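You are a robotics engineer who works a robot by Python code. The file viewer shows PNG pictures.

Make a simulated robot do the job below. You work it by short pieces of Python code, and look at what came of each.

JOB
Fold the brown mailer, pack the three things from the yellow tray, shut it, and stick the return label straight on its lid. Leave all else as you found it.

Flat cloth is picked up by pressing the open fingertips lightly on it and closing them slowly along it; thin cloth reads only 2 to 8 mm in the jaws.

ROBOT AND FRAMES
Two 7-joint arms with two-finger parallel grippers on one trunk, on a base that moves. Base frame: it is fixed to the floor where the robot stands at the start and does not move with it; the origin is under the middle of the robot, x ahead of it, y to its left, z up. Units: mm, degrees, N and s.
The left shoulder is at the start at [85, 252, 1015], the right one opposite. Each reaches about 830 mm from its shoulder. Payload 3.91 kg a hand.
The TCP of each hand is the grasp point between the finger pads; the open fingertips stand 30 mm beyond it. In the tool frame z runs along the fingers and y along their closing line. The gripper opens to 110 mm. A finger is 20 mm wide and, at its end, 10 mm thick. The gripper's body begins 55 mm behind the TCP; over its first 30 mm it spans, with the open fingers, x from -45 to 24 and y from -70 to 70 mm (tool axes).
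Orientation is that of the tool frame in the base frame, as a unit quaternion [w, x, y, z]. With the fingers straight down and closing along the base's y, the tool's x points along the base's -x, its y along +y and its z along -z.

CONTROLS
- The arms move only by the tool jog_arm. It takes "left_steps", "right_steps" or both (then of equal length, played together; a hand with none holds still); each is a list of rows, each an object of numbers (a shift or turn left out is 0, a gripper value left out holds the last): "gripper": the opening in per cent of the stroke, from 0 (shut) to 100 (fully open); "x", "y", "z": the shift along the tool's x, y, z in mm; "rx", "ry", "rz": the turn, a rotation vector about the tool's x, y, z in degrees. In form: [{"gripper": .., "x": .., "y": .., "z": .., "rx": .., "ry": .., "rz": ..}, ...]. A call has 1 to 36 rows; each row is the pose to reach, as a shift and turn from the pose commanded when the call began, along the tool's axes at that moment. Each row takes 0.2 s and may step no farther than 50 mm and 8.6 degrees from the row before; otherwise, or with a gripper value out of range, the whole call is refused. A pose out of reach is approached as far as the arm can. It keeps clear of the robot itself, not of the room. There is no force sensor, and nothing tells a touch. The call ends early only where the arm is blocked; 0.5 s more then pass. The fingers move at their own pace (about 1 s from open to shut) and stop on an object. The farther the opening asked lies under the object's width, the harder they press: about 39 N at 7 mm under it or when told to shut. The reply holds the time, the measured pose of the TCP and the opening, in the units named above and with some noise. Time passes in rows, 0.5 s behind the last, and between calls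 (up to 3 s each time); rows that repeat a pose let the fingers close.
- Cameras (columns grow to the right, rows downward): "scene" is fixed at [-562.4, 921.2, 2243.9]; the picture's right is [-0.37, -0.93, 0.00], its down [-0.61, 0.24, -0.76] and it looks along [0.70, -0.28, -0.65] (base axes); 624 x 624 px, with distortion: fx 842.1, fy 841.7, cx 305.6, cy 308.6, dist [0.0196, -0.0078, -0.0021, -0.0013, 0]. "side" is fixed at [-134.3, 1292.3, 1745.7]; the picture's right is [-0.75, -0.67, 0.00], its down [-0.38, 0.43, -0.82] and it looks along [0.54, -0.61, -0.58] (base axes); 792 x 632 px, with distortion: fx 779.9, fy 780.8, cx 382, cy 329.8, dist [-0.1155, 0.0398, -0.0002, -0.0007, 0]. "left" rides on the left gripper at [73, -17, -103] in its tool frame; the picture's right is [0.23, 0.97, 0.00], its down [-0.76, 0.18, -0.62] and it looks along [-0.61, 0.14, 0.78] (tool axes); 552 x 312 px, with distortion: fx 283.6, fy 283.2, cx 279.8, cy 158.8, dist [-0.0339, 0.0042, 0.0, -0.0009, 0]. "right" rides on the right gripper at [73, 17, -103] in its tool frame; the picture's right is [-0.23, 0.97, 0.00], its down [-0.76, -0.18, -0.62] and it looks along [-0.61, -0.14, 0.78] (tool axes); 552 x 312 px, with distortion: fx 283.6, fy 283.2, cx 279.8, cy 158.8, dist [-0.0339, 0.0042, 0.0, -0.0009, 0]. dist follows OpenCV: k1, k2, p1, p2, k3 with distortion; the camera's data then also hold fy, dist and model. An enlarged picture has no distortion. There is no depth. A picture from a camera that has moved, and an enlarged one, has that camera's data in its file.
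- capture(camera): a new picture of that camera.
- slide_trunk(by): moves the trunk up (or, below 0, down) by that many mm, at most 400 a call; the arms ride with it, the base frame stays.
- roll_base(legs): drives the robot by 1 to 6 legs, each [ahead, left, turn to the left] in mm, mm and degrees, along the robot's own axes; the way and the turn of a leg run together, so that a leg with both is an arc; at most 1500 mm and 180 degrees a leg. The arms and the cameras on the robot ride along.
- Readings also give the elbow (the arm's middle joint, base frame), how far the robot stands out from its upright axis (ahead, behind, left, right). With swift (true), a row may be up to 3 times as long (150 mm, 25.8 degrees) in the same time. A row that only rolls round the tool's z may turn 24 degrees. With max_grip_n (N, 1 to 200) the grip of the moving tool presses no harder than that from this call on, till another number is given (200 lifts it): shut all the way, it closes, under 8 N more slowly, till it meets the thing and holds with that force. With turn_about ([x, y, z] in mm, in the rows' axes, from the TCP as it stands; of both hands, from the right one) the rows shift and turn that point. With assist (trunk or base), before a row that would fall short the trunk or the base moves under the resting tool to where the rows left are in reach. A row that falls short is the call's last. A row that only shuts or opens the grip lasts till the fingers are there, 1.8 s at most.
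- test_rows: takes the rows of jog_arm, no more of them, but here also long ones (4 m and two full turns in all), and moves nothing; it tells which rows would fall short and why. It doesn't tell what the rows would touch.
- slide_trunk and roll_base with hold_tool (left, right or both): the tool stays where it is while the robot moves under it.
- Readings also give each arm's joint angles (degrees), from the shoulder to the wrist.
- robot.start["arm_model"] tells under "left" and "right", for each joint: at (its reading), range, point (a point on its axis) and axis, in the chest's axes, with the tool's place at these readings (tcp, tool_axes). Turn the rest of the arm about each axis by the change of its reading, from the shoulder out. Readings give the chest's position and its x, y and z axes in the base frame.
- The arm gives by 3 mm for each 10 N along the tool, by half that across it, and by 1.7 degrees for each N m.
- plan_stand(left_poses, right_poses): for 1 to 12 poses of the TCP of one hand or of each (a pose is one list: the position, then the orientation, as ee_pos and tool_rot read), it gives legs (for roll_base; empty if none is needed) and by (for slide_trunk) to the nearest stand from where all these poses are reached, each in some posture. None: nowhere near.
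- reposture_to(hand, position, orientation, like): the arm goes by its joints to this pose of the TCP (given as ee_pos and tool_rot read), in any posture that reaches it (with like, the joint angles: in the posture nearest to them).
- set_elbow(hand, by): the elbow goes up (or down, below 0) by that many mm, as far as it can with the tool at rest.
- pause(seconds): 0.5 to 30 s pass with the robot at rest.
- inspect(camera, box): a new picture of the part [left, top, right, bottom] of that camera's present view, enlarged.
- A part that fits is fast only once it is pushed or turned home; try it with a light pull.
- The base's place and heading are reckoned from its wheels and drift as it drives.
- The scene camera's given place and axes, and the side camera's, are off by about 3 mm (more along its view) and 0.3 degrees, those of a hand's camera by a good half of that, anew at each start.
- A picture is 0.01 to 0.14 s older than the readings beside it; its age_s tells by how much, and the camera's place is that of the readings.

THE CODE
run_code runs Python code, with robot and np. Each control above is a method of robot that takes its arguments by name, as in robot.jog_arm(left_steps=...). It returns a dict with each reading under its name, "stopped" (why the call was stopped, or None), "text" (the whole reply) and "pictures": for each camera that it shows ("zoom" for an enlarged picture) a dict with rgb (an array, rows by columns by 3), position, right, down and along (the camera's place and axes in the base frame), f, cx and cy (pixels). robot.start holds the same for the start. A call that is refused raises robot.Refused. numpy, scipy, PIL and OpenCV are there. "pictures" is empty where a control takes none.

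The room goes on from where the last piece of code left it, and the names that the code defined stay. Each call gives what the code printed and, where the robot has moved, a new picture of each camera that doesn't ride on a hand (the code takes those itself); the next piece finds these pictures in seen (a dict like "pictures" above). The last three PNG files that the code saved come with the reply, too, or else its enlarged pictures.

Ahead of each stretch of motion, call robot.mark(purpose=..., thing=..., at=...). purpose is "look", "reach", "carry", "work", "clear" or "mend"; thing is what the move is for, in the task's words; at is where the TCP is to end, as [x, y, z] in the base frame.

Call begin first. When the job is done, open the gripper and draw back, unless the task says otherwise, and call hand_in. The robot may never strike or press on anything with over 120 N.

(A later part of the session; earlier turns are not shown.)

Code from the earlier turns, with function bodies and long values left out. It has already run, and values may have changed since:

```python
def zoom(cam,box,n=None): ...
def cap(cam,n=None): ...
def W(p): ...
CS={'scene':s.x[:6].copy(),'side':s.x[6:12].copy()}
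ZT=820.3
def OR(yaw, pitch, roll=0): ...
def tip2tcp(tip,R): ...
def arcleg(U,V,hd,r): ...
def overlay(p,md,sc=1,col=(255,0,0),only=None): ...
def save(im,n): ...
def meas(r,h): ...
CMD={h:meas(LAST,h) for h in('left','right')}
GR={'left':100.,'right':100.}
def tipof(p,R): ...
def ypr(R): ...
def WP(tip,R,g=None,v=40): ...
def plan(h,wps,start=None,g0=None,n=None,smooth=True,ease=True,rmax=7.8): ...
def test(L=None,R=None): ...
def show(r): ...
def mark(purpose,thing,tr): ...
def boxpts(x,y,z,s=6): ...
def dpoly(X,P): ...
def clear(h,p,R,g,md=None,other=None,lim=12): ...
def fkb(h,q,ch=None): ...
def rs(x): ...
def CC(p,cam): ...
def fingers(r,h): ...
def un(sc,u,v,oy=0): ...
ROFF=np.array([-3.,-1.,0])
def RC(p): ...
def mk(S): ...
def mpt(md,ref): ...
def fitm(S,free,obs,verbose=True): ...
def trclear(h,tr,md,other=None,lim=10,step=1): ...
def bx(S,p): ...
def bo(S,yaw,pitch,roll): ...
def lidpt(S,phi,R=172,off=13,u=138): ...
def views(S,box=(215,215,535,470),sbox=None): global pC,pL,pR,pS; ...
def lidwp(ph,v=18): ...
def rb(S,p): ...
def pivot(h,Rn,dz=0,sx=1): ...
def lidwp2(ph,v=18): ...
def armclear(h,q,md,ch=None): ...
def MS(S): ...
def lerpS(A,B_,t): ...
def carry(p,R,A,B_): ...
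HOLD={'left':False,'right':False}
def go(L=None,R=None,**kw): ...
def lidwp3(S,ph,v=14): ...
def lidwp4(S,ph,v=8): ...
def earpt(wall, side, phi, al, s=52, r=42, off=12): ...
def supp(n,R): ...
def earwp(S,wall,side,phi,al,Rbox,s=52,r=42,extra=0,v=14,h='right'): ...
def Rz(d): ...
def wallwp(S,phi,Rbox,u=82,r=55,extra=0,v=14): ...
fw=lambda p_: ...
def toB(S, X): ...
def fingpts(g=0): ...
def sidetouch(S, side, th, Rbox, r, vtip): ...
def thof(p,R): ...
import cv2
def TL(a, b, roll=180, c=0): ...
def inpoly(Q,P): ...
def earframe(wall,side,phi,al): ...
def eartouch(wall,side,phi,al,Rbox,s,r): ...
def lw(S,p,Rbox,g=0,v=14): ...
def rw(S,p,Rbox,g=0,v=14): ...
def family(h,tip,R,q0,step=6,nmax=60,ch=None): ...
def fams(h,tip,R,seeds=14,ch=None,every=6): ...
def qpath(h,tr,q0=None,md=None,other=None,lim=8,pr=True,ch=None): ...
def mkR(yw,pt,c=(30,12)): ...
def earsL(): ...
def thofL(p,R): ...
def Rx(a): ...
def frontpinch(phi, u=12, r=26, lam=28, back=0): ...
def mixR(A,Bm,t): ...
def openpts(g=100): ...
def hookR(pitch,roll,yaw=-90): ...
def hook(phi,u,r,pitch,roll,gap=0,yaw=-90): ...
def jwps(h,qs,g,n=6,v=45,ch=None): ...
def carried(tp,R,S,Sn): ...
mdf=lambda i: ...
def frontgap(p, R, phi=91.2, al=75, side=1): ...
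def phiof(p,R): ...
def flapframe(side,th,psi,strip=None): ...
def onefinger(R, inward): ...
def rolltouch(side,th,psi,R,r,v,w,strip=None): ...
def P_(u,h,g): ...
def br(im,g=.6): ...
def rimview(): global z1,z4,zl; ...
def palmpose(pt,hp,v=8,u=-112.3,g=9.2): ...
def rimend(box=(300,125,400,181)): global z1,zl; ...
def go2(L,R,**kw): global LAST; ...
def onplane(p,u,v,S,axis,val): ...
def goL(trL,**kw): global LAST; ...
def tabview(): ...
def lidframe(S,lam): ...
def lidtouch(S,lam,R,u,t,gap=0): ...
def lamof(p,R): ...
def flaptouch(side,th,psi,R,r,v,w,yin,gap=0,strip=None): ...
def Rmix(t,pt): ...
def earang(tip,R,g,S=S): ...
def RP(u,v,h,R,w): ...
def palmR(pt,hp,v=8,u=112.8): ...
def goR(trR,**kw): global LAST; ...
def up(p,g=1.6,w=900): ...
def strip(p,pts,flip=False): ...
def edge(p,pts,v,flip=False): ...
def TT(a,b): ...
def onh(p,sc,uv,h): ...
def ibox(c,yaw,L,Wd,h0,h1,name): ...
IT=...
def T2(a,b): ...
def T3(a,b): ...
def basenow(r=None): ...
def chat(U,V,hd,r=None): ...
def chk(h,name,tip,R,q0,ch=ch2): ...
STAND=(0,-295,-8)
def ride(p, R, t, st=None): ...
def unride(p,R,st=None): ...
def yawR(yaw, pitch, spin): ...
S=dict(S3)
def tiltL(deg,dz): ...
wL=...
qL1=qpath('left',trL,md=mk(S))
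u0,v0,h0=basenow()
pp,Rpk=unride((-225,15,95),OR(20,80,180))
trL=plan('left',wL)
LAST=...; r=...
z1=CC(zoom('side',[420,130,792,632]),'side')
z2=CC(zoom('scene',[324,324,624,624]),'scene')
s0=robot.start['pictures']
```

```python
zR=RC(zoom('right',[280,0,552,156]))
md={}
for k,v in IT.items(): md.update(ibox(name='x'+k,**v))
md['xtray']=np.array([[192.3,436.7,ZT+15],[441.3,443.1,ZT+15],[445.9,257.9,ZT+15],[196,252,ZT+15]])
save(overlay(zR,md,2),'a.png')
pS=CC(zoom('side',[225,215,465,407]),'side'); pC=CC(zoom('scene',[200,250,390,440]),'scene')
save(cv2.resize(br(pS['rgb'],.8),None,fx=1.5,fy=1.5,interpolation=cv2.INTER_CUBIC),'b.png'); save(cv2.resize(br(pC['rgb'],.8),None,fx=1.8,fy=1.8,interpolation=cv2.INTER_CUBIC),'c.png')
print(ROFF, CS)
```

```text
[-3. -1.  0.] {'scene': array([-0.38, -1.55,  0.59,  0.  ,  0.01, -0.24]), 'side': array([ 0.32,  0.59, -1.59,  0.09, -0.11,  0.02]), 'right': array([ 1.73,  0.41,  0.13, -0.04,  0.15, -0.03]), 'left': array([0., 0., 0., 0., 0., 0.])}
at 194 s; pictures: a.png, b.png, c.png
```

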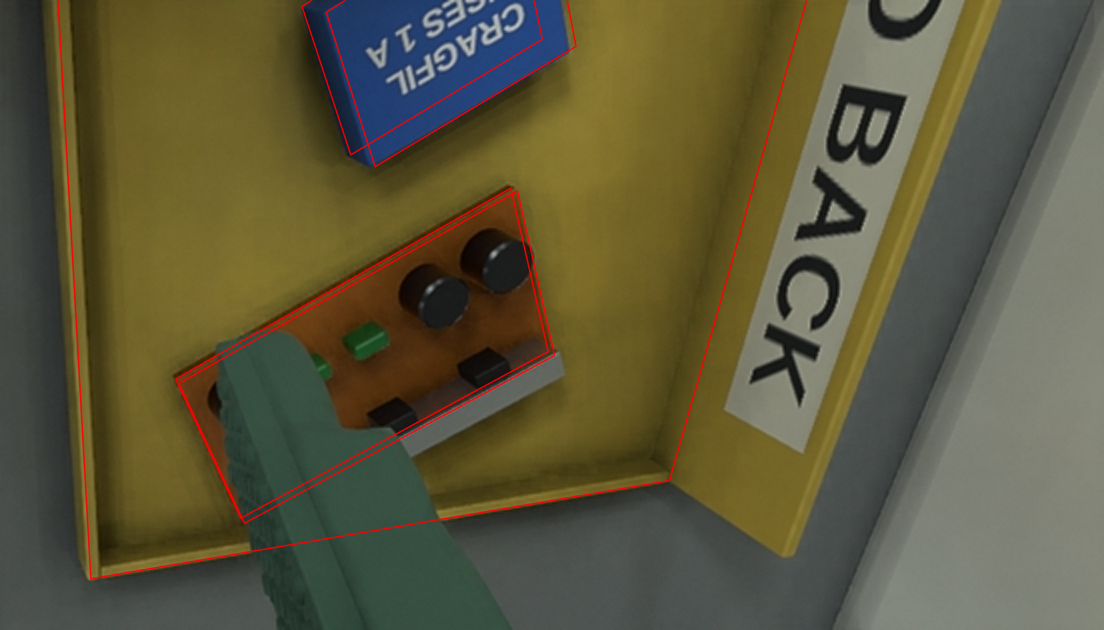

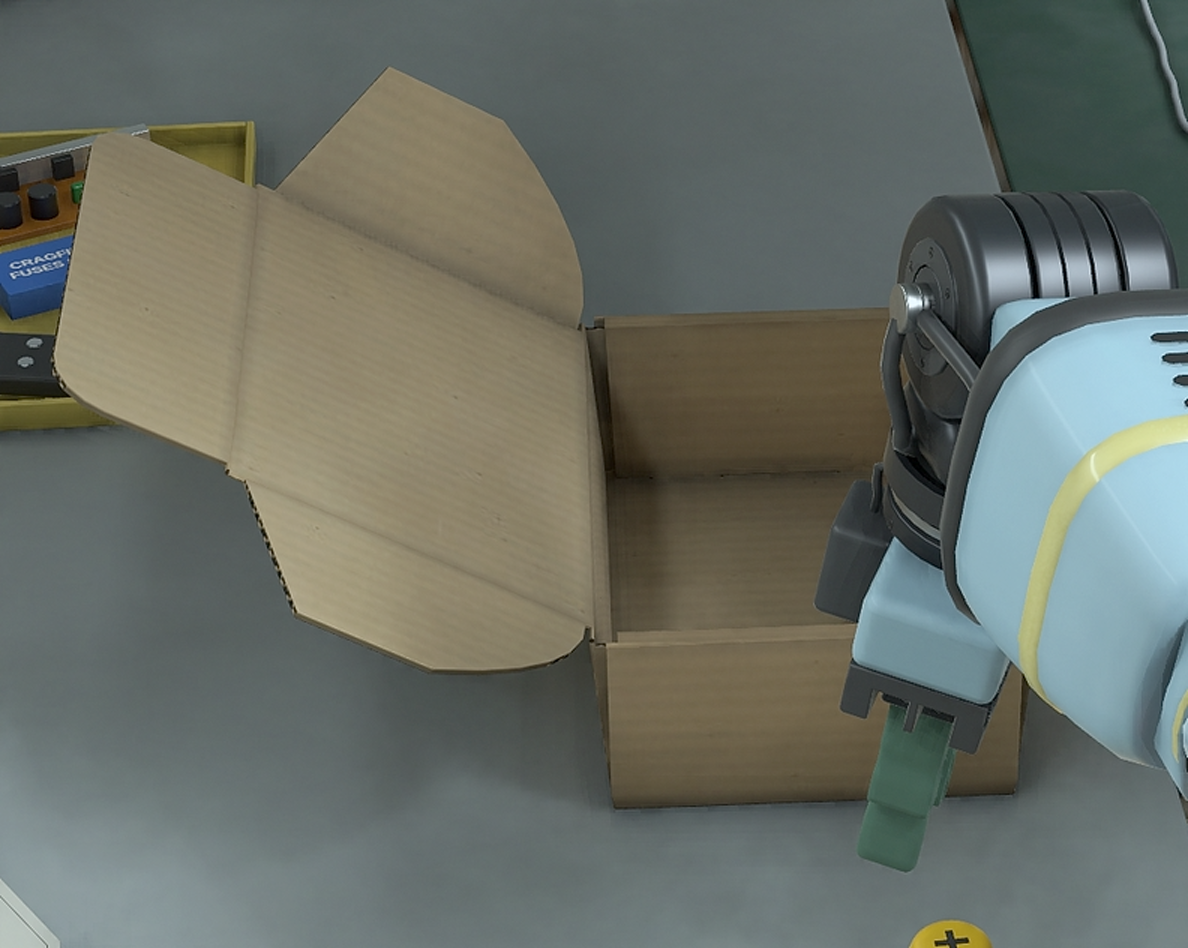

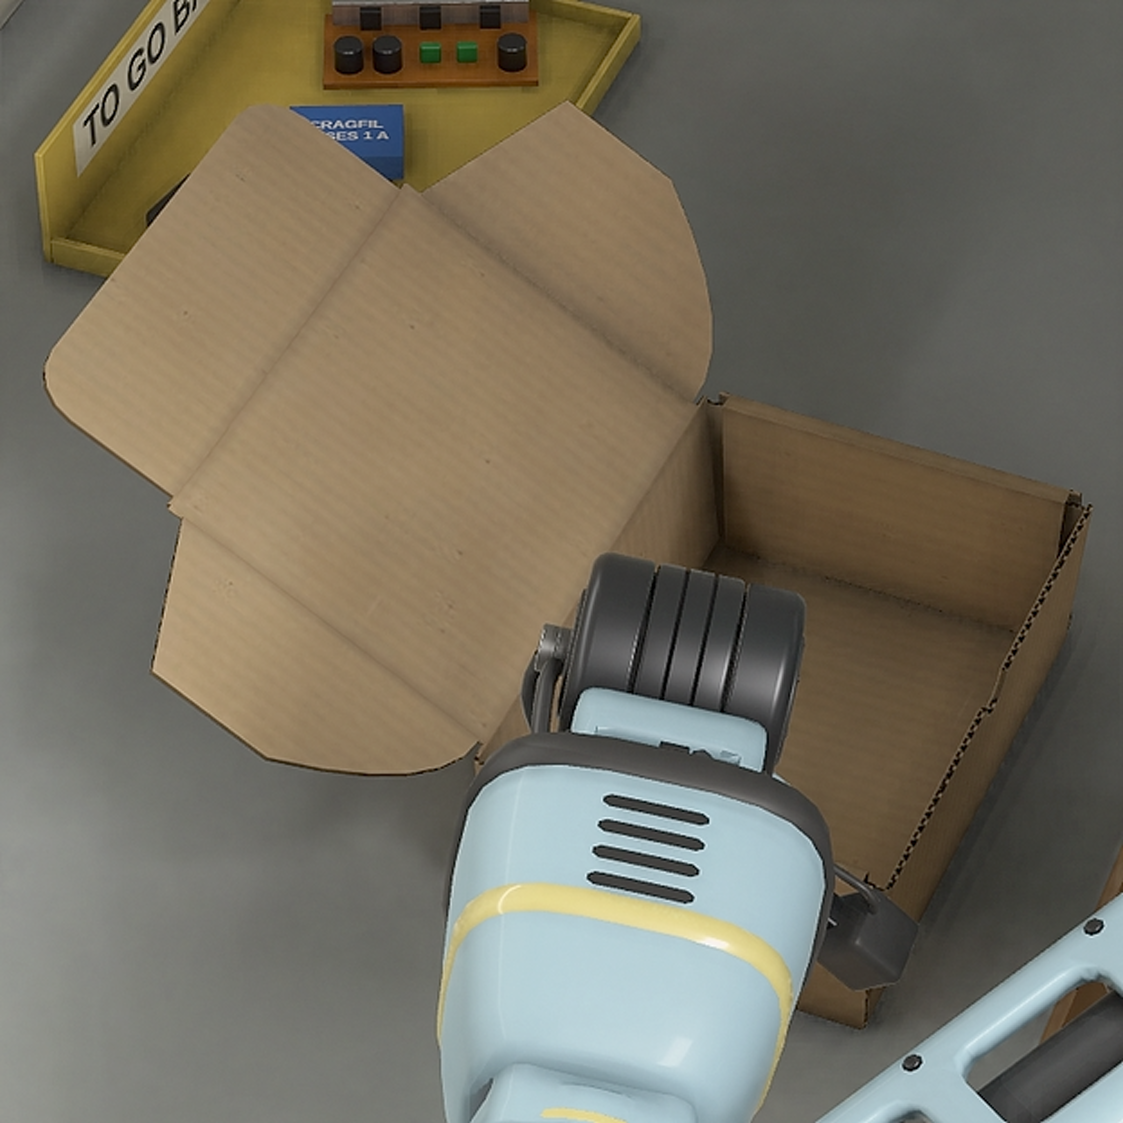

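```python
obs=[(pS,un(1.5,389,68),('dR',5)),(pS,un(1.5,502,120),('dR',4)),(pS,un(1.5,296,614),('dL',5)),(pS,un(1.5,432,671),('dL',4)),(pS,un(1.5,228,472),('l',3)),(pS,un(1.5,260,185),('l',2)),
(pC,un(1.8,568,102),('dR',5)),(pC,un(1.8,671,180),('dR',4)),(pC,un(1.8,153,668),('dL',5)),(pC,un(1.8,265,758),('dL',4)),(pC,un(1.8,168,508),('l',3)),(pC,un(1.8,405,184),('l',2)),(pC,un(1.8,1089,508),('f',2)),(pC,un(1.8,889,888),('f',3)),(pC,un(1.8,706,402),('b',2)),(pS,un(1.5,592,642),('b',3))]
S=fitm(S,['U','V','yaw','b','l','dR','dL','f'],obs)
print('left wall foot',onh(pS,1.5,(613,808),0),onh(pS,1.5,(1016,794),0),onh(pC,1.8,(866,1028),0))
print('rims',onh(pS,1.5,(607,644),78),onh(pS,1.5,(595,319),78),onh(pC,1.8,(722,392),78),onh(pC,1.8,(1082,492),78))
def itemtip(k,dy=0,dx=0,h=7.5):
    v=IT[k]; c=np.array([*v['c'],h])+Rz(v['yaw'])@np.array([dx,dy,0]); return c+ROFF
def itmd():
    md={}
    for k,v in IT.items(): md.update(ibox(name='x'+k,**v))
    return md
Rp=OR(-24.3,80,0); tg=itemtip('pcb',16,0,7.6)
wR=[WP((362,300,110),OR(-23,80,-30),56,22),WP(tg+[1,-4,42],Rp,56,14)]
trR=plan('right',wR)
q=qpath('right',trR,md=mk(S)); r=test(None,trR)
q=qpath('right',plan('right',[WP(tg,Rp,56,12)],start=trR[-1][:2]),q0=q,md=mk(S))
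```

```text
{'U': 22.5, 'V': 17.2, 'yaw': -1.0, 'tip': 0, 'b': 80.9, 'l': -50.5, 'dR': 51.0, 'dL': 0.2, 'ebR': 90, 'f': 88.1, 'efR': 90, 'oR': 90, 'ebL': 90, 'efL': 90, 'oL': 90, 'iL': 180, 'iR': 180} [0.2 1.2 0.3 0.4 0.9 1.  0.3 0.6 1.5 0.9 0.9 0.4 0.3 0.9 1.5 0.4]
left wall foot [-90.  101.7   0. ] [-93.5 -53.8   0. ] [-92.9 -53.4   0. ]
rims [-89.7 101.8  78. ] [142.4  98.   78. ] [143.4  98.7  78. ] [141.4 -57.2  78. ]
0 [335. 223. 148.] [  62.   63.  -39.  103. -109.   95.  -59.]  [ 505.  -69. 1118.] {} {}
1 [340. 239. 142.] [  63.   61.  -39.   99. -111.   95.  -54.]  [ 497.  -61. 1113.] {} {}
2 [345. 255. 136.] [  64.   58.  -38.   94. -112.   94.  -49.]  [ 489.  -52. 1108.] {} {}
3 [350. 269. 129.] [  65.   56.  -38.   90. -113.   94.  -44.]  [ 481.  -45. 1103.] {} {}
4 [355. 282. 122.] [  66.   54.  -38.   86. -115.   94.  -39.]  [ 473.  -37. 1099.] {} {}
5 [360. 294. 114.] [  66.   52.  -38.   81. -116.   93.  -34.]  [ 465.  -30. 1096.] {} {}
6 [364. 305. 106.] [  67.   51.  -38.   77. -118.   92.  -31.]  [ 457.  -24. 1093.] {} {}
7 [368. 316.  97.] [  68.   49.  -38.   73. -119.   91.  -28.]  [ 450.  -18. 1091.] {} {}
8 [373. 325.  88.] [  68.   47.  -38.   69. -120.   90.  -26.]  [ 441.  -12. 1089.] {} {}
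9 [376. 334.  77.] [  69.   45.  -38.   65. -121.   88.  -24.]  [ 433.   -5. 1087.] {} {}
10 [380. 342.  67.] [  70.   44.  -38.   61. -122.   87.  -21.]  [ 425.    0. 1085.] {} {}
11 [384. 349.  55.] [  70.   42.  -38.   56. -123.   85.  -19.]  [ 416.    6. 1084.] {} {}
12 [385. 352.  50.] [  71.   41.  -38.   54. -124.   84.  -18.]  [ 412.    9. 1084.] {} {}
every row is in reach
0 [385. 352.  44.] [  70.   41.  -38.   53. -124.   84.  -18.]  [ 410.    9. 1082.] {} {}
1 [385. 353.  34.] [  70.   40.  -38.   52. -124.   82.  -19.]  [ 407.   10. 1079.] {} {}
2 [385. 354.  23.] [  70.   39.  -38.   50. -124.   81.  -20.]  [ 403.   11. 1077.] {'fing-tray': 0} {}
3 [385. 355.  13.] [  70.   38.  -38.   48. -125.   79.  -21.]  [ 398.   13. 1075.] {'fing-tray': -11} {}
4 [384. 356.   8.] [  70.   38.  -38.   47. -125.   79.  -21.]  [ 396.   14. 1074.] {'fing-bench': 6, 'fing-tray': -11} {}
at 194 s; pictures: scene, side
```

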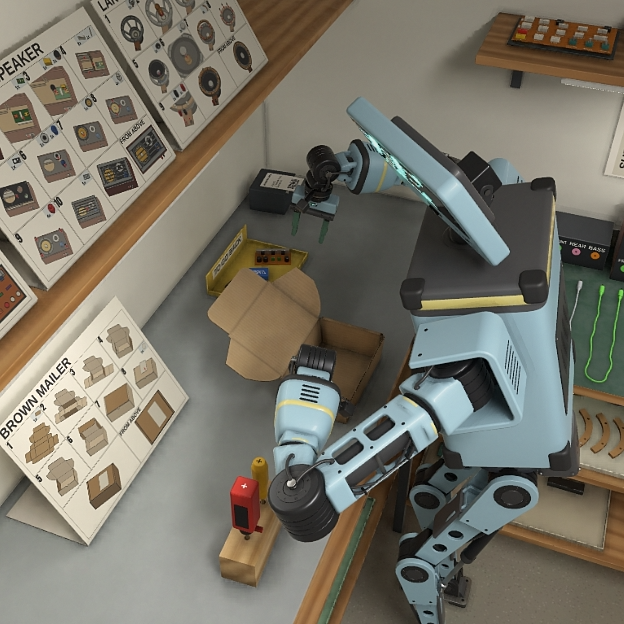

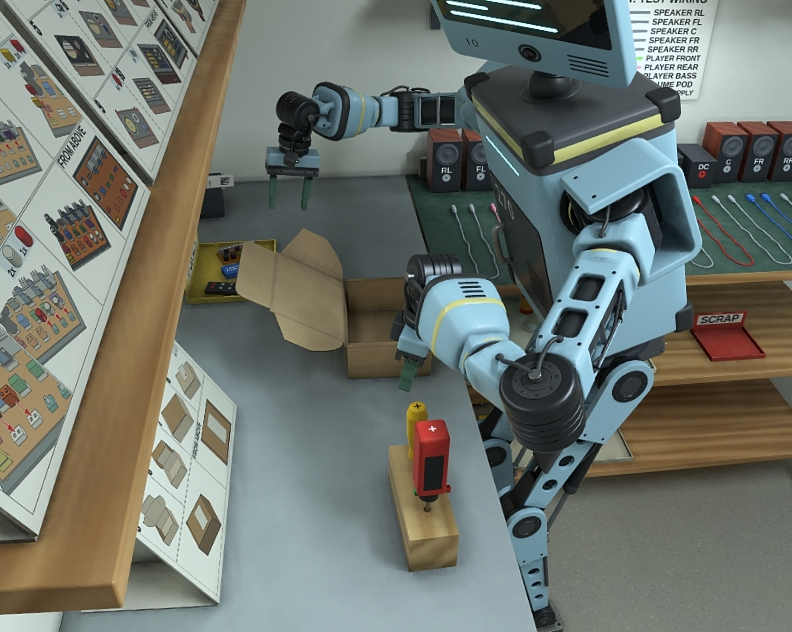

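```python
S=fitm(dict(S,V=22,U=23),['yaw','b','l','dR','dL','f'],obs)
mark('reach','circuit board in the yellow tray',[(tip2tcp(tg,Rp),Rp,0)])
r=go(None,trR,max_grip_n=20)
pR=RC(cap('right')); save(overlay(pR,itmd(),2),'a.png')
pZ=CC(zoom('scene',[215,205,325,315]),'scene'); save(overlay(pZ,itmd(),1.6),'b.png')
```

```text
{'U': 23, 'V': 22, 'yaw': -1.0, 'tip': 0, 'b': 84.8, 'l': -54.7, 'dR': 51.8, 'dL': -0.2, 'ebR': 90, 'f': 84.5, 'efR': 90, 'oR': 90, 'ebL': 90, 'efL': 90, 'oL': 90, 'iL': 180, 'iR': 180} [0.4 0.6 0.1 0.4 0.9 1.1 0.6 0.2 1.6 1.1 1.  0.3 0.4 0.6 2.2 0.9]
left tip [-224.4    1.2   92.9] ypr [ 21.9  79.6 178.7] meas-cmd [-0.  -0.6  1.4] [-0.1 -0.2  0.1] open 27.4 q [ 79.  52. -81. 138.  61. -88.  56.] elb [-530. -134. 1118.]
right tip [384.4 350.7  51.4] ypr [-24.6  79.9  -0. ] meas-cmd [-0.9 -1.3  1.8] [0.1 0.  0.3] open 60.8 q [  70.   42.  -38.   55. -123.   84.  -17.] elb [ 415.    6. 1086.]
t 198.1 stopped None chest [ -10. -294. 1225.]
at 198 s; pictures: scene, side, a.png, b.png
```

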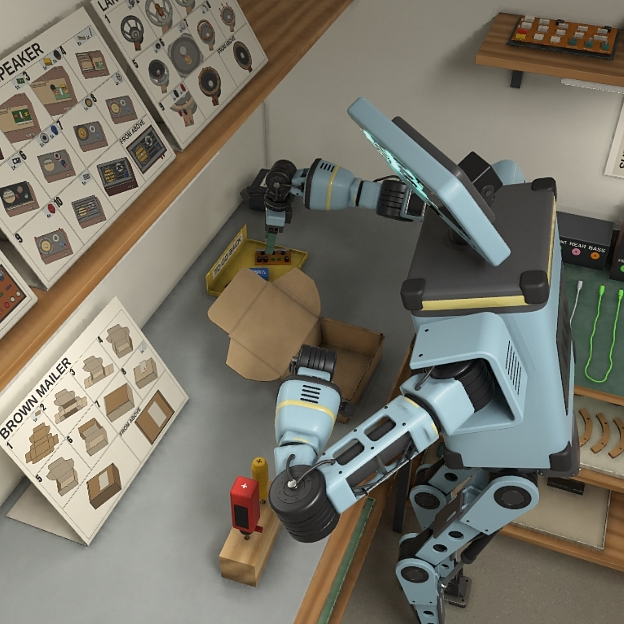

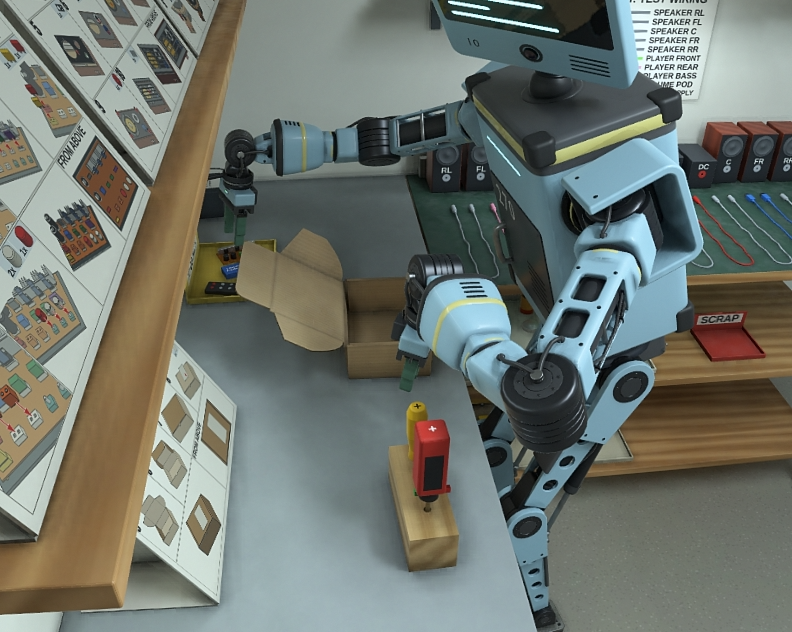

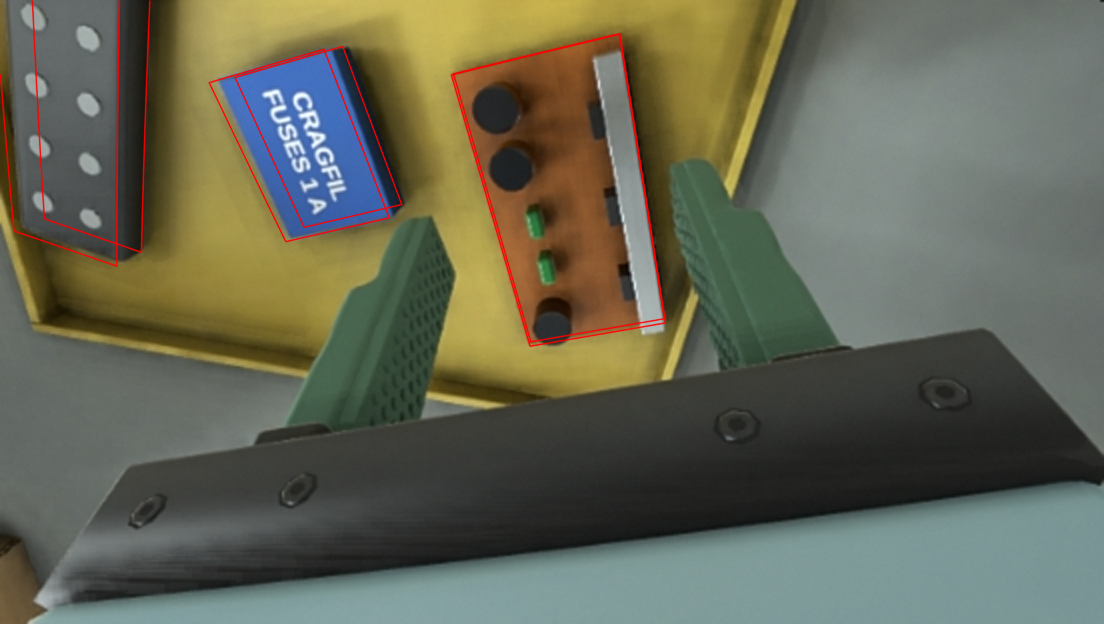

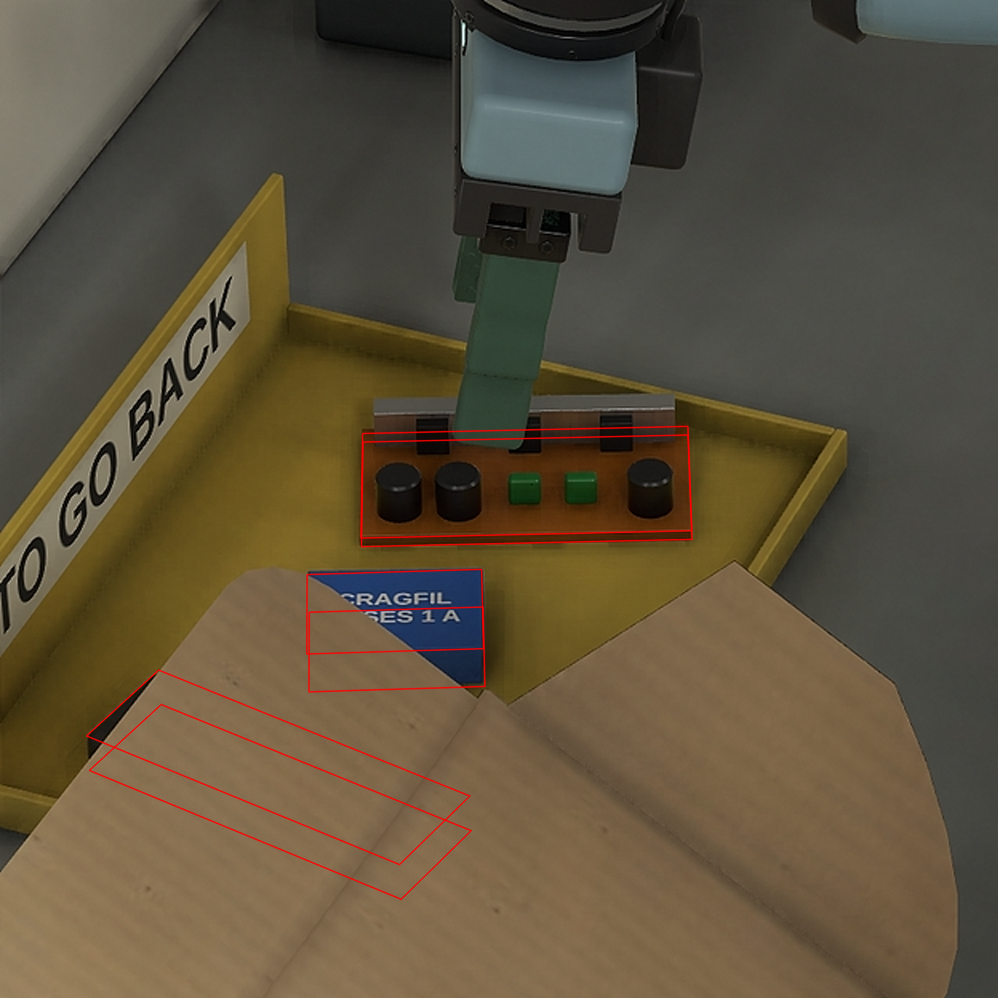

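```python
tg=itemtip('pcb',16,0.3,6.4)
trR=plan('right',[WP(tg+[0,-1,12],Rp,56,14),WP(tg,Rp,56,8)])
trR+=[(trR[-1][0],Rp,0)]
r=go(None,trR,max_grip_n=20)
pR2=RC(cap('right')); save(overlay(pR2,itmd(),2),'a.png')
pZ=CC(zoom('scene',[240,225,305,290]),'scene'); save(overlay(pZ,itmd(),1.6),'b.png')
```

```text
left tip [-224.4    1.2   92.8] ypr [ 21.9  79.6 178.7] meas-cmd [-0.  -0.6  1.3] [-0.1 -0.2  0.1] open 27.4 q [ 79.  52. -81. 138.  61. -88.  56.] elb [-530. -134. 1118.]
right tip [383.8 356.5   6.9] ypr [-24.6  79.9   0. ] meas-cmd [-0.8  0.4  0.5] [0.1 0.1 0.2] open 53.2 q [  70.   38.  -40.   47. -123.   78.  -21.] elb [ 399.   13. 1075.]
t 200.3 stopped None chest [ -10. -294. 1225.]
at 200 s; pictures: scene, side, a.png, b.png
```

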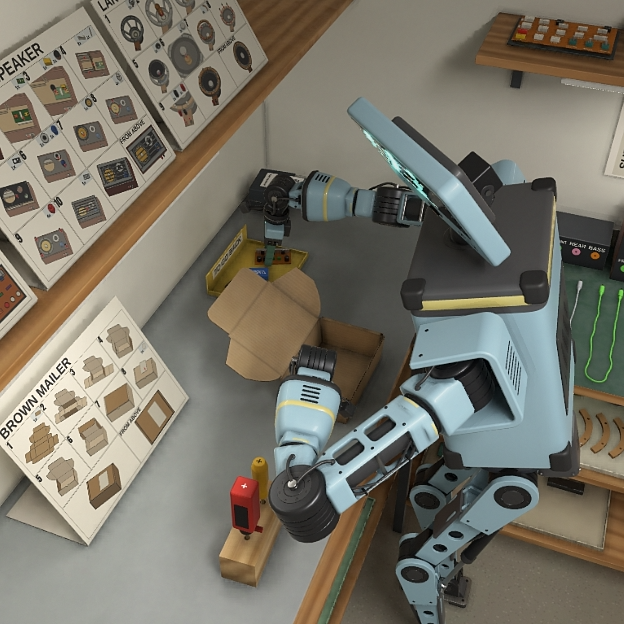

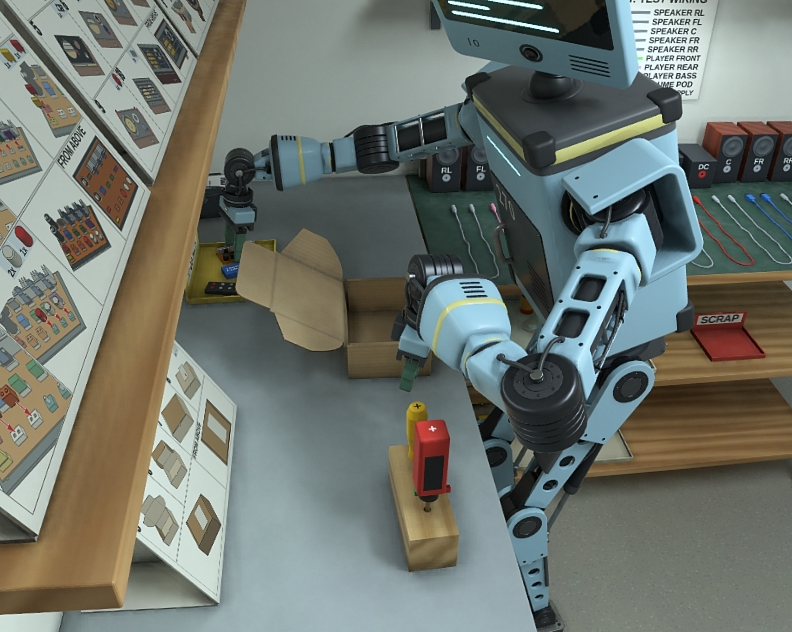

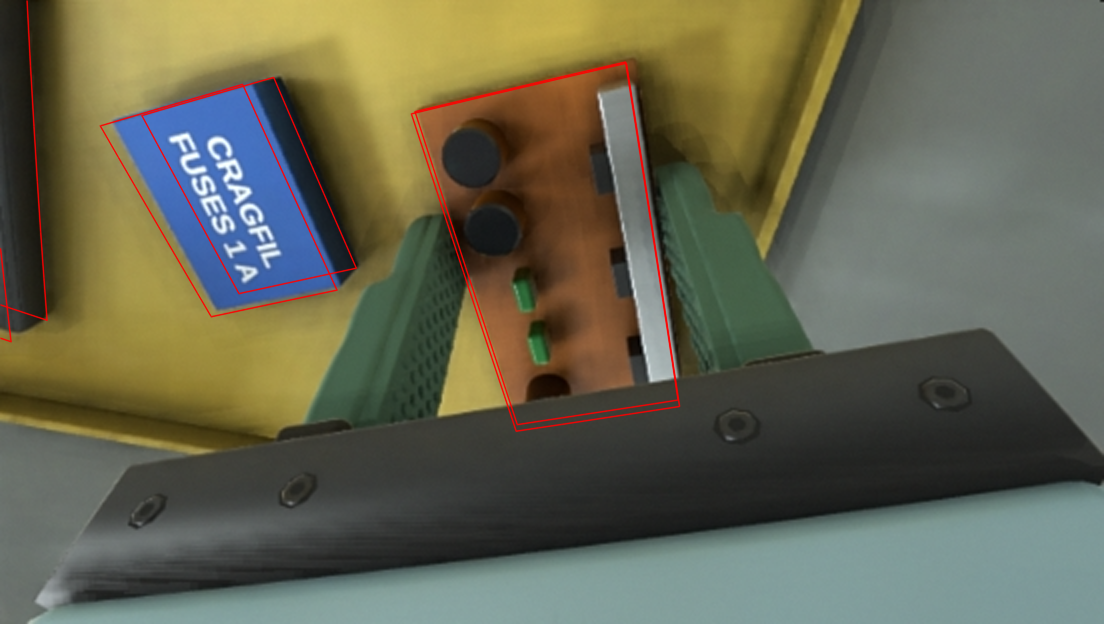

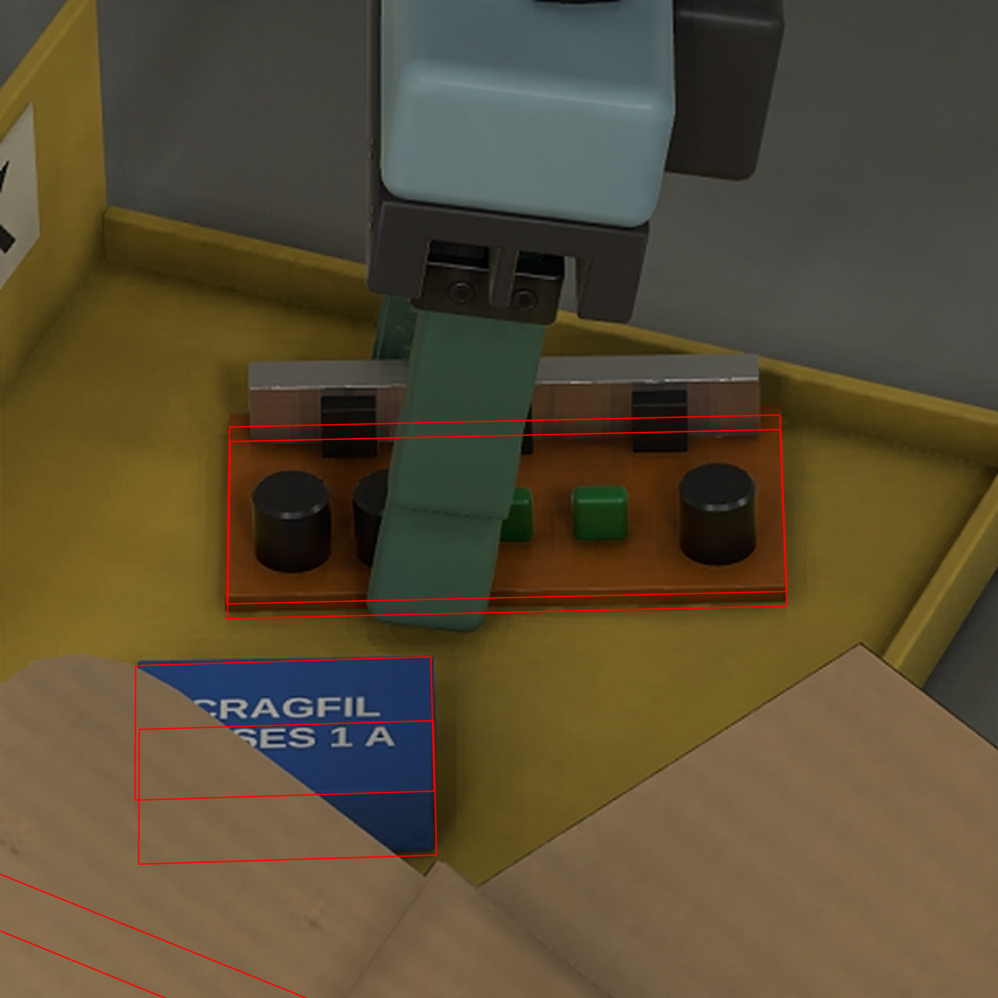

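```python
PLACE={'pcb':(-52,12),'fuse':(11,12),'remote':(66,10)}
def placetip(k,dy,h): return rb(S,(PLACE[k][0],PLACE[k][1]+dy,h))
Rq=Rz(S['yaw'])@OR(0,80,0)
mark('carry','circuit board',[(tip2tcp(placetip('pcb',16,5),Rq),Rq,0)])
trR=plan('right',[WP(tg+[-1,-2,24],Rp,0,9)])
r=go(None,trR)
pR3=RC(cap('right')); save(cv2.resize(pR3['rgb'],None,fx=2,fy=2,interpolation=cv2.INTER_CUBIC),'a.png')
pZ=CC(zoom('scene',[240,220,305,285]),'scene'); save(overlay(pZ,itmd(),1.6),'b.png')
```

```text
left tip [-224.4    1.3   92.9] ypr [ 21.9  79.6 178.7] meas-cmd [-0.1 -0.5  1.4] [-0.1 -0.2  0.1] open 27.4 q [ 79.  52. -81. 138.  61. -88.  56.] elb [-530. -134. 1118.]
right tip [383.8 354.9  31.3] ypr [-25.2  79.8   0.5] meas-cmd [0.2 0.9 0.9] [0.1 0.2 0.3] open 53.2 q [  70.   40.  -40.   51. -123.   81.  -19.] elb [ 406.   11. 1082.]
t 201.4 stopped None chest [ -10. -294. 1225.]
at 201 s; pictures: scene, side, a.png, b.png
```

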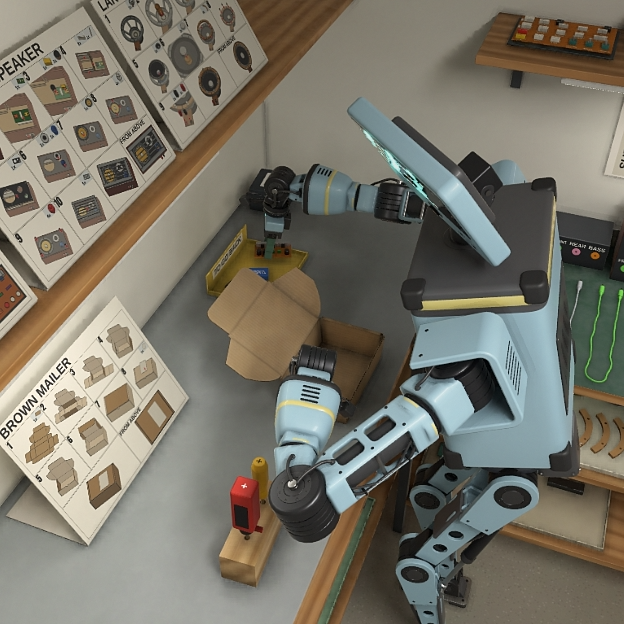

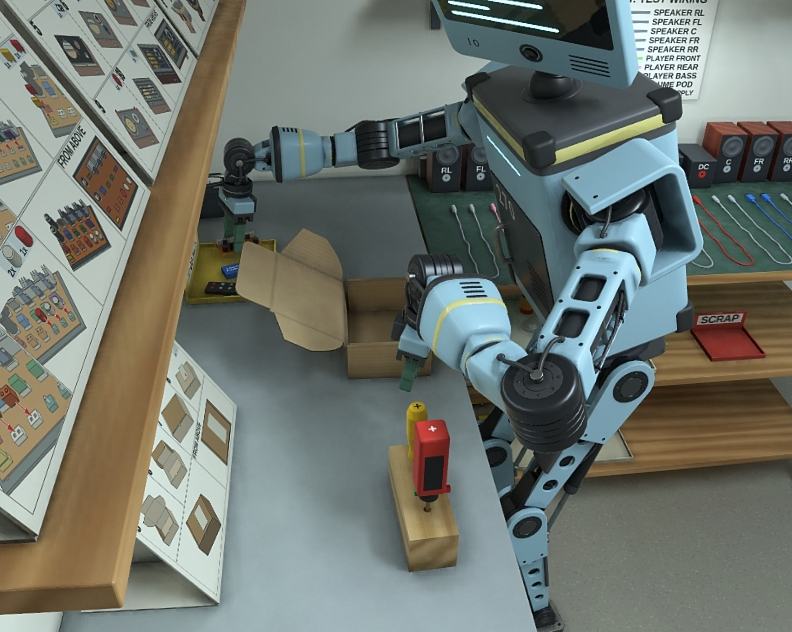

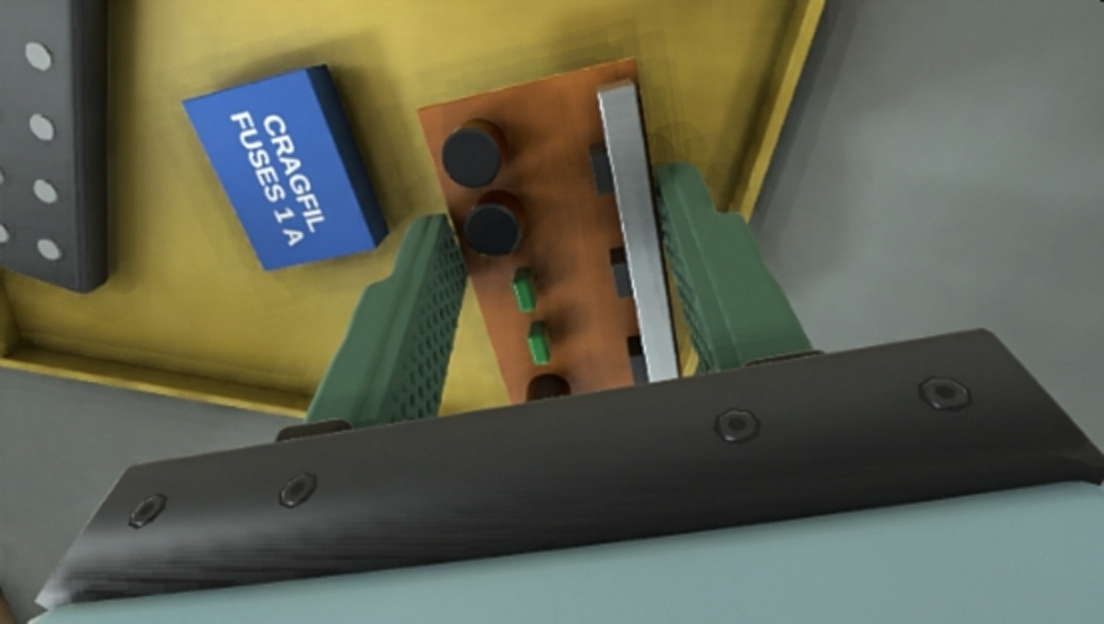

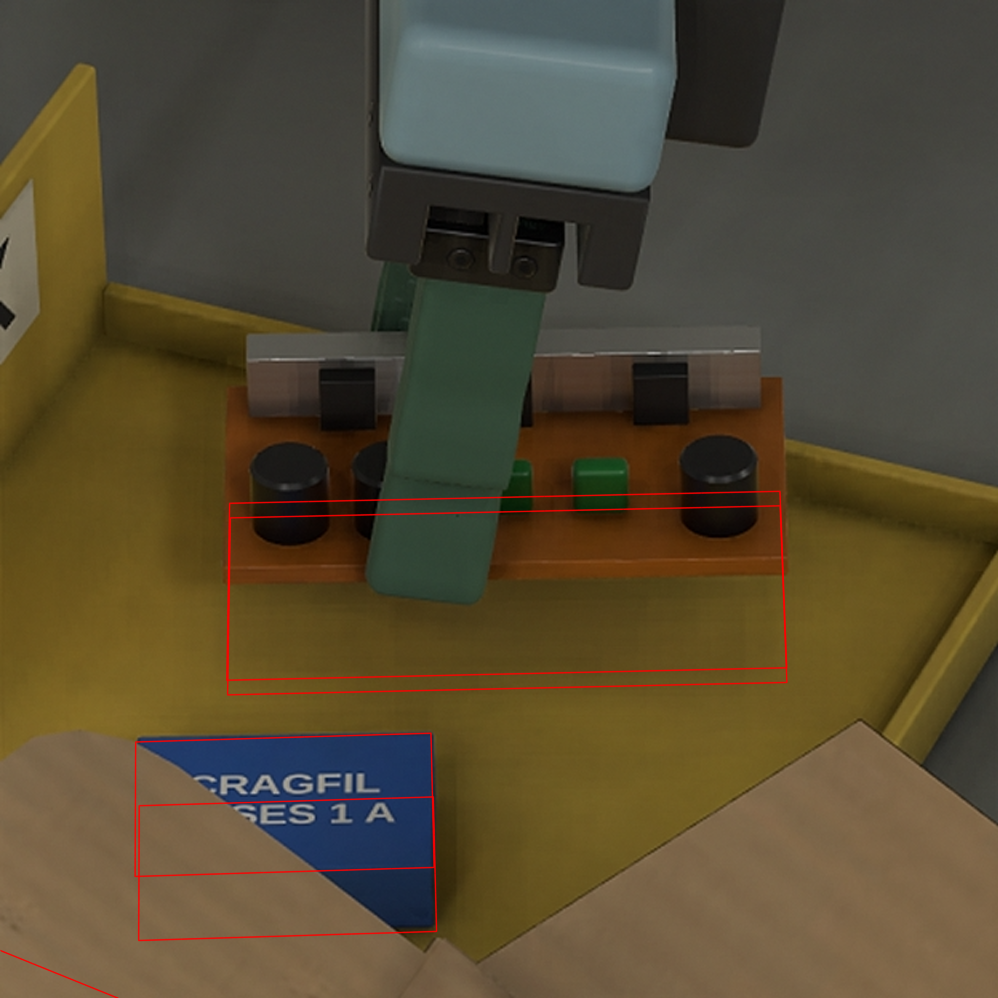

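```python
def carrywps(k,dy,Rfrom,tip0,hend=4.6):
    pt=placetip(k,dy,hend); via=np.array([255,115,92.])
    return [WP(.55*np.array(tip0)+.45*via+[12,0,2],mixR(Rfrom,Rq,.35),0,34),WP(via,mixR(Rfrom,Rq,.75),0,42),WP((165,pt[1]+4,108),Rq,0,40),WP((pt[0]+min(45,(165-pt[0])*.4),pt[1],106),Rq,0,36),WP(pt+[3,0,72],Rq,0,26),WP(pt+[0,0,30],Rq,0,22),WP(pt+[0,0,8],Rq,0,14),WP(pt,Rq,0,7)]
def itemclear(k,dy,tr,md):
    v=IT[k]; X=boxpts((-v['Wd']/2,v['Wd']/2),(-v['L']/2-dy,v['L']/2-dy),(0,17),5)
    for i,(p,R,g) in enumerate(tr):
        Y=X@Rz(-ypr(R)[0]).T+p+30*R[:,2]-ROFF-[0,0,2]
        d={n:round(dpoly(Y,P).min()) for n,P in md.items() if n[0]!='s' and n!='base' and dpoly(Y,P).min()<14}
        if d: print(' item',i,d)
trR=plan('right',carrywps('pcb',16,Rp,tipof(*CMD['right'])))
q=qpath('right',trR,md=mk(S),other=(*CMD['left'],GR['left'])); itemclear('pcb',16,trR,mk(S))
r=test(None,trR)
```

```text
0 [379. 340.  35.] [  67.   43.  -39.   58. -122.   83.  -14.]  [ 421.   -3. 1075.] {} {}
1 [368. 311.  43.] [  62.   47.  -37.   71. -122.   85.   -4.]  [ 444.  -27. 1068.] {} {}
2 [354. 280.  51.] [  57.   51.  -36.   83. -121.   87.    5.]  [ 462.  -48. 1066.] {} {}
3 [339. 249.  59.] [  53.   54.  -34.   93. -120.   89.   14.]  [ 477.  -67. 1066.] {} {}
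4 [321. 214.  68.] [  49.   57.  -33.  103. -120.   90.   23.]  [ 490.  -84. 1069.] {} {}
5 [301. 177.  77.] [  45.   60.  -32.  113. -120.   92.   33.]  [ 500.  -98. 1071.] {} {}
6 [277. 142.  85.] [  43.   60.  -32.  122. -121.   95.   43.]  [ 504. -105. 1071.] {} {}
7 [252. 112.  93.] [  42.   59.  -33.  129. -122.   99.   52.]  [ 498. -104. 1063.] {} {}
8 [221.  83. 100.] [  43.   55.  -35.  135. -124.  105.   61.]  [ 483.  -95. 1047.] {} {}
9 [187.  60. 107.] [  46.   48.  -39.  139. -126.  112.   70.]  [ 455.  -78. 1026.] {} {}
10 [153.  53. 108.] [  51.   43.  -46.  139. -128.  115.   78.]  [ 426.  -52. 1019.] {} {}
11 [115.  52. 108.] [  58.   38.  -55.  137. -127.  115.   84.]  [ 396.  -22. 1024.] {} {}
12 [ 76.  51. 107.] [  64.   32.  -62.  133. -127.  115.   90.]  [ 361.    3. 1028.] {} {}
13 [ 40.  50. 107.] [  67.   26.  -66.  129. -127.  115.   93.]  [ 326.   19. 1031.] {} {}
14 [ 10.  50. 106.] [  69.   21.  -68.  125. -128.  115.   95.]  [ 297.   28. 1031.] {} {}
15 [-16.  50.  93.] [  69.   17.  -70.  120. -130.  114.   95.]  [ 273.   28. 1027.] {} {}
16 [-29.  50.  74.] [  68.   16.  -72.  117. -133.  111.   95.]  [ 265.   25. 1020.] {} {}
17 [-31.  50.  51.] [  66.   16.  -74.  116. -136.  108.   94.]  [ 268.   19. 1013.] {} {}
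18 [-32.  50.  31.] [  65.   16.  -76.  114. -138.  106.   93.]  [ 270.   13. 1006.] {} {}
19 [-32.  50.  16.] [  64.   17.  -77.  112. -139.  104.   93.]  [ 272.    9. 1002.] {} {}
20 [-32.  50.   7.] [  63.   17.  -78.  112. -140.  103.   92.]  [ 273.    7. 1000.] {'fing-bench': 6, 'fing-base': 3} {}
21 [-32.  50.   5.] [  63.   17.  -78.  111. -140.  102.   92.]  [273.   6. 999.] {'fing-bench': 3, 'fing-base': 0, 'body-oL': 5, 'body-iL': 5} {}
 item 20 {'b': 14}
 item 21 {'b': 14}
every row is in reach
at 201 s; pictures: scene, side
```

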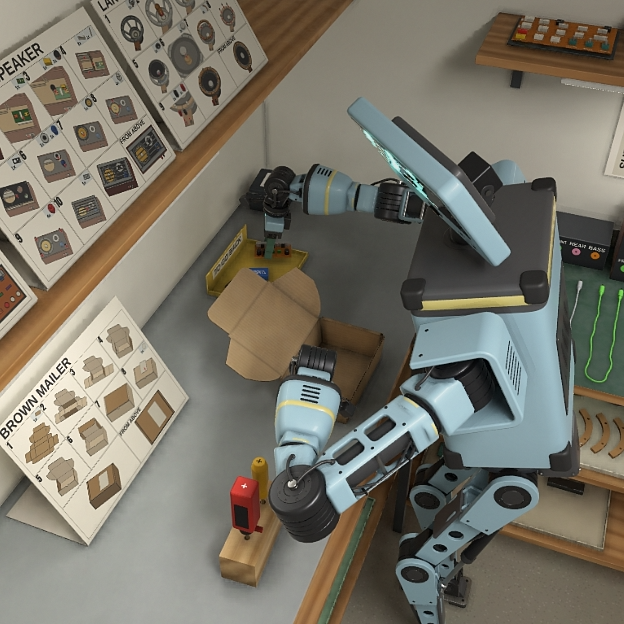

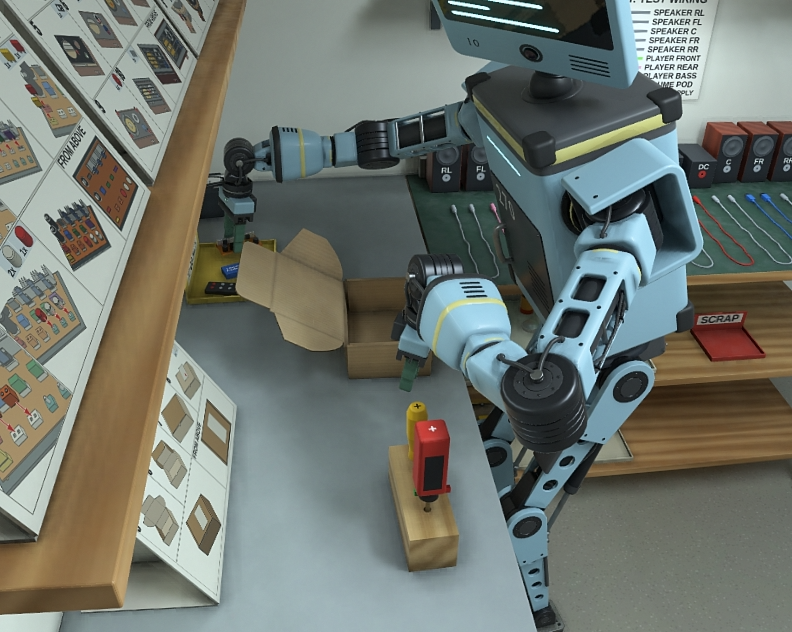

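```python
r=go(None,trR)
pR4=RC(cap('right')); save(overlay(pR4,mk(S),2),'a.png')
pS=CC(zoom('side',[300,235,460,363]),'side'); save(overlay(pS,mk(S),1.4),'b.png')
```

```text
left tip [-224.4    1.3   93.1] ypr [ 21.4  79.4 179.2] meas-cmd [-0.  -0.6  1.6] [ 0.  -0.2  0.1] open 27.4 q [ 79.  52. -81. 138.  61. -88.  56.] elb [-531. -134. 1119.]
right tip [-32.1  50.1   5.1] ypr [ 0.6 79.7  0.3] meas-cmd [-0.5  0.1  0.5] [0.3 0.1 0.1] open 53.2 q [  78.   18.  -94.  112. -130.   91.  103.] elb [ 272.   50. 1066.]
t 206.0 stopped None chest [ -10. -294. 1225.]
at 206 s; pictures: scene, side, a.png, b.png
```

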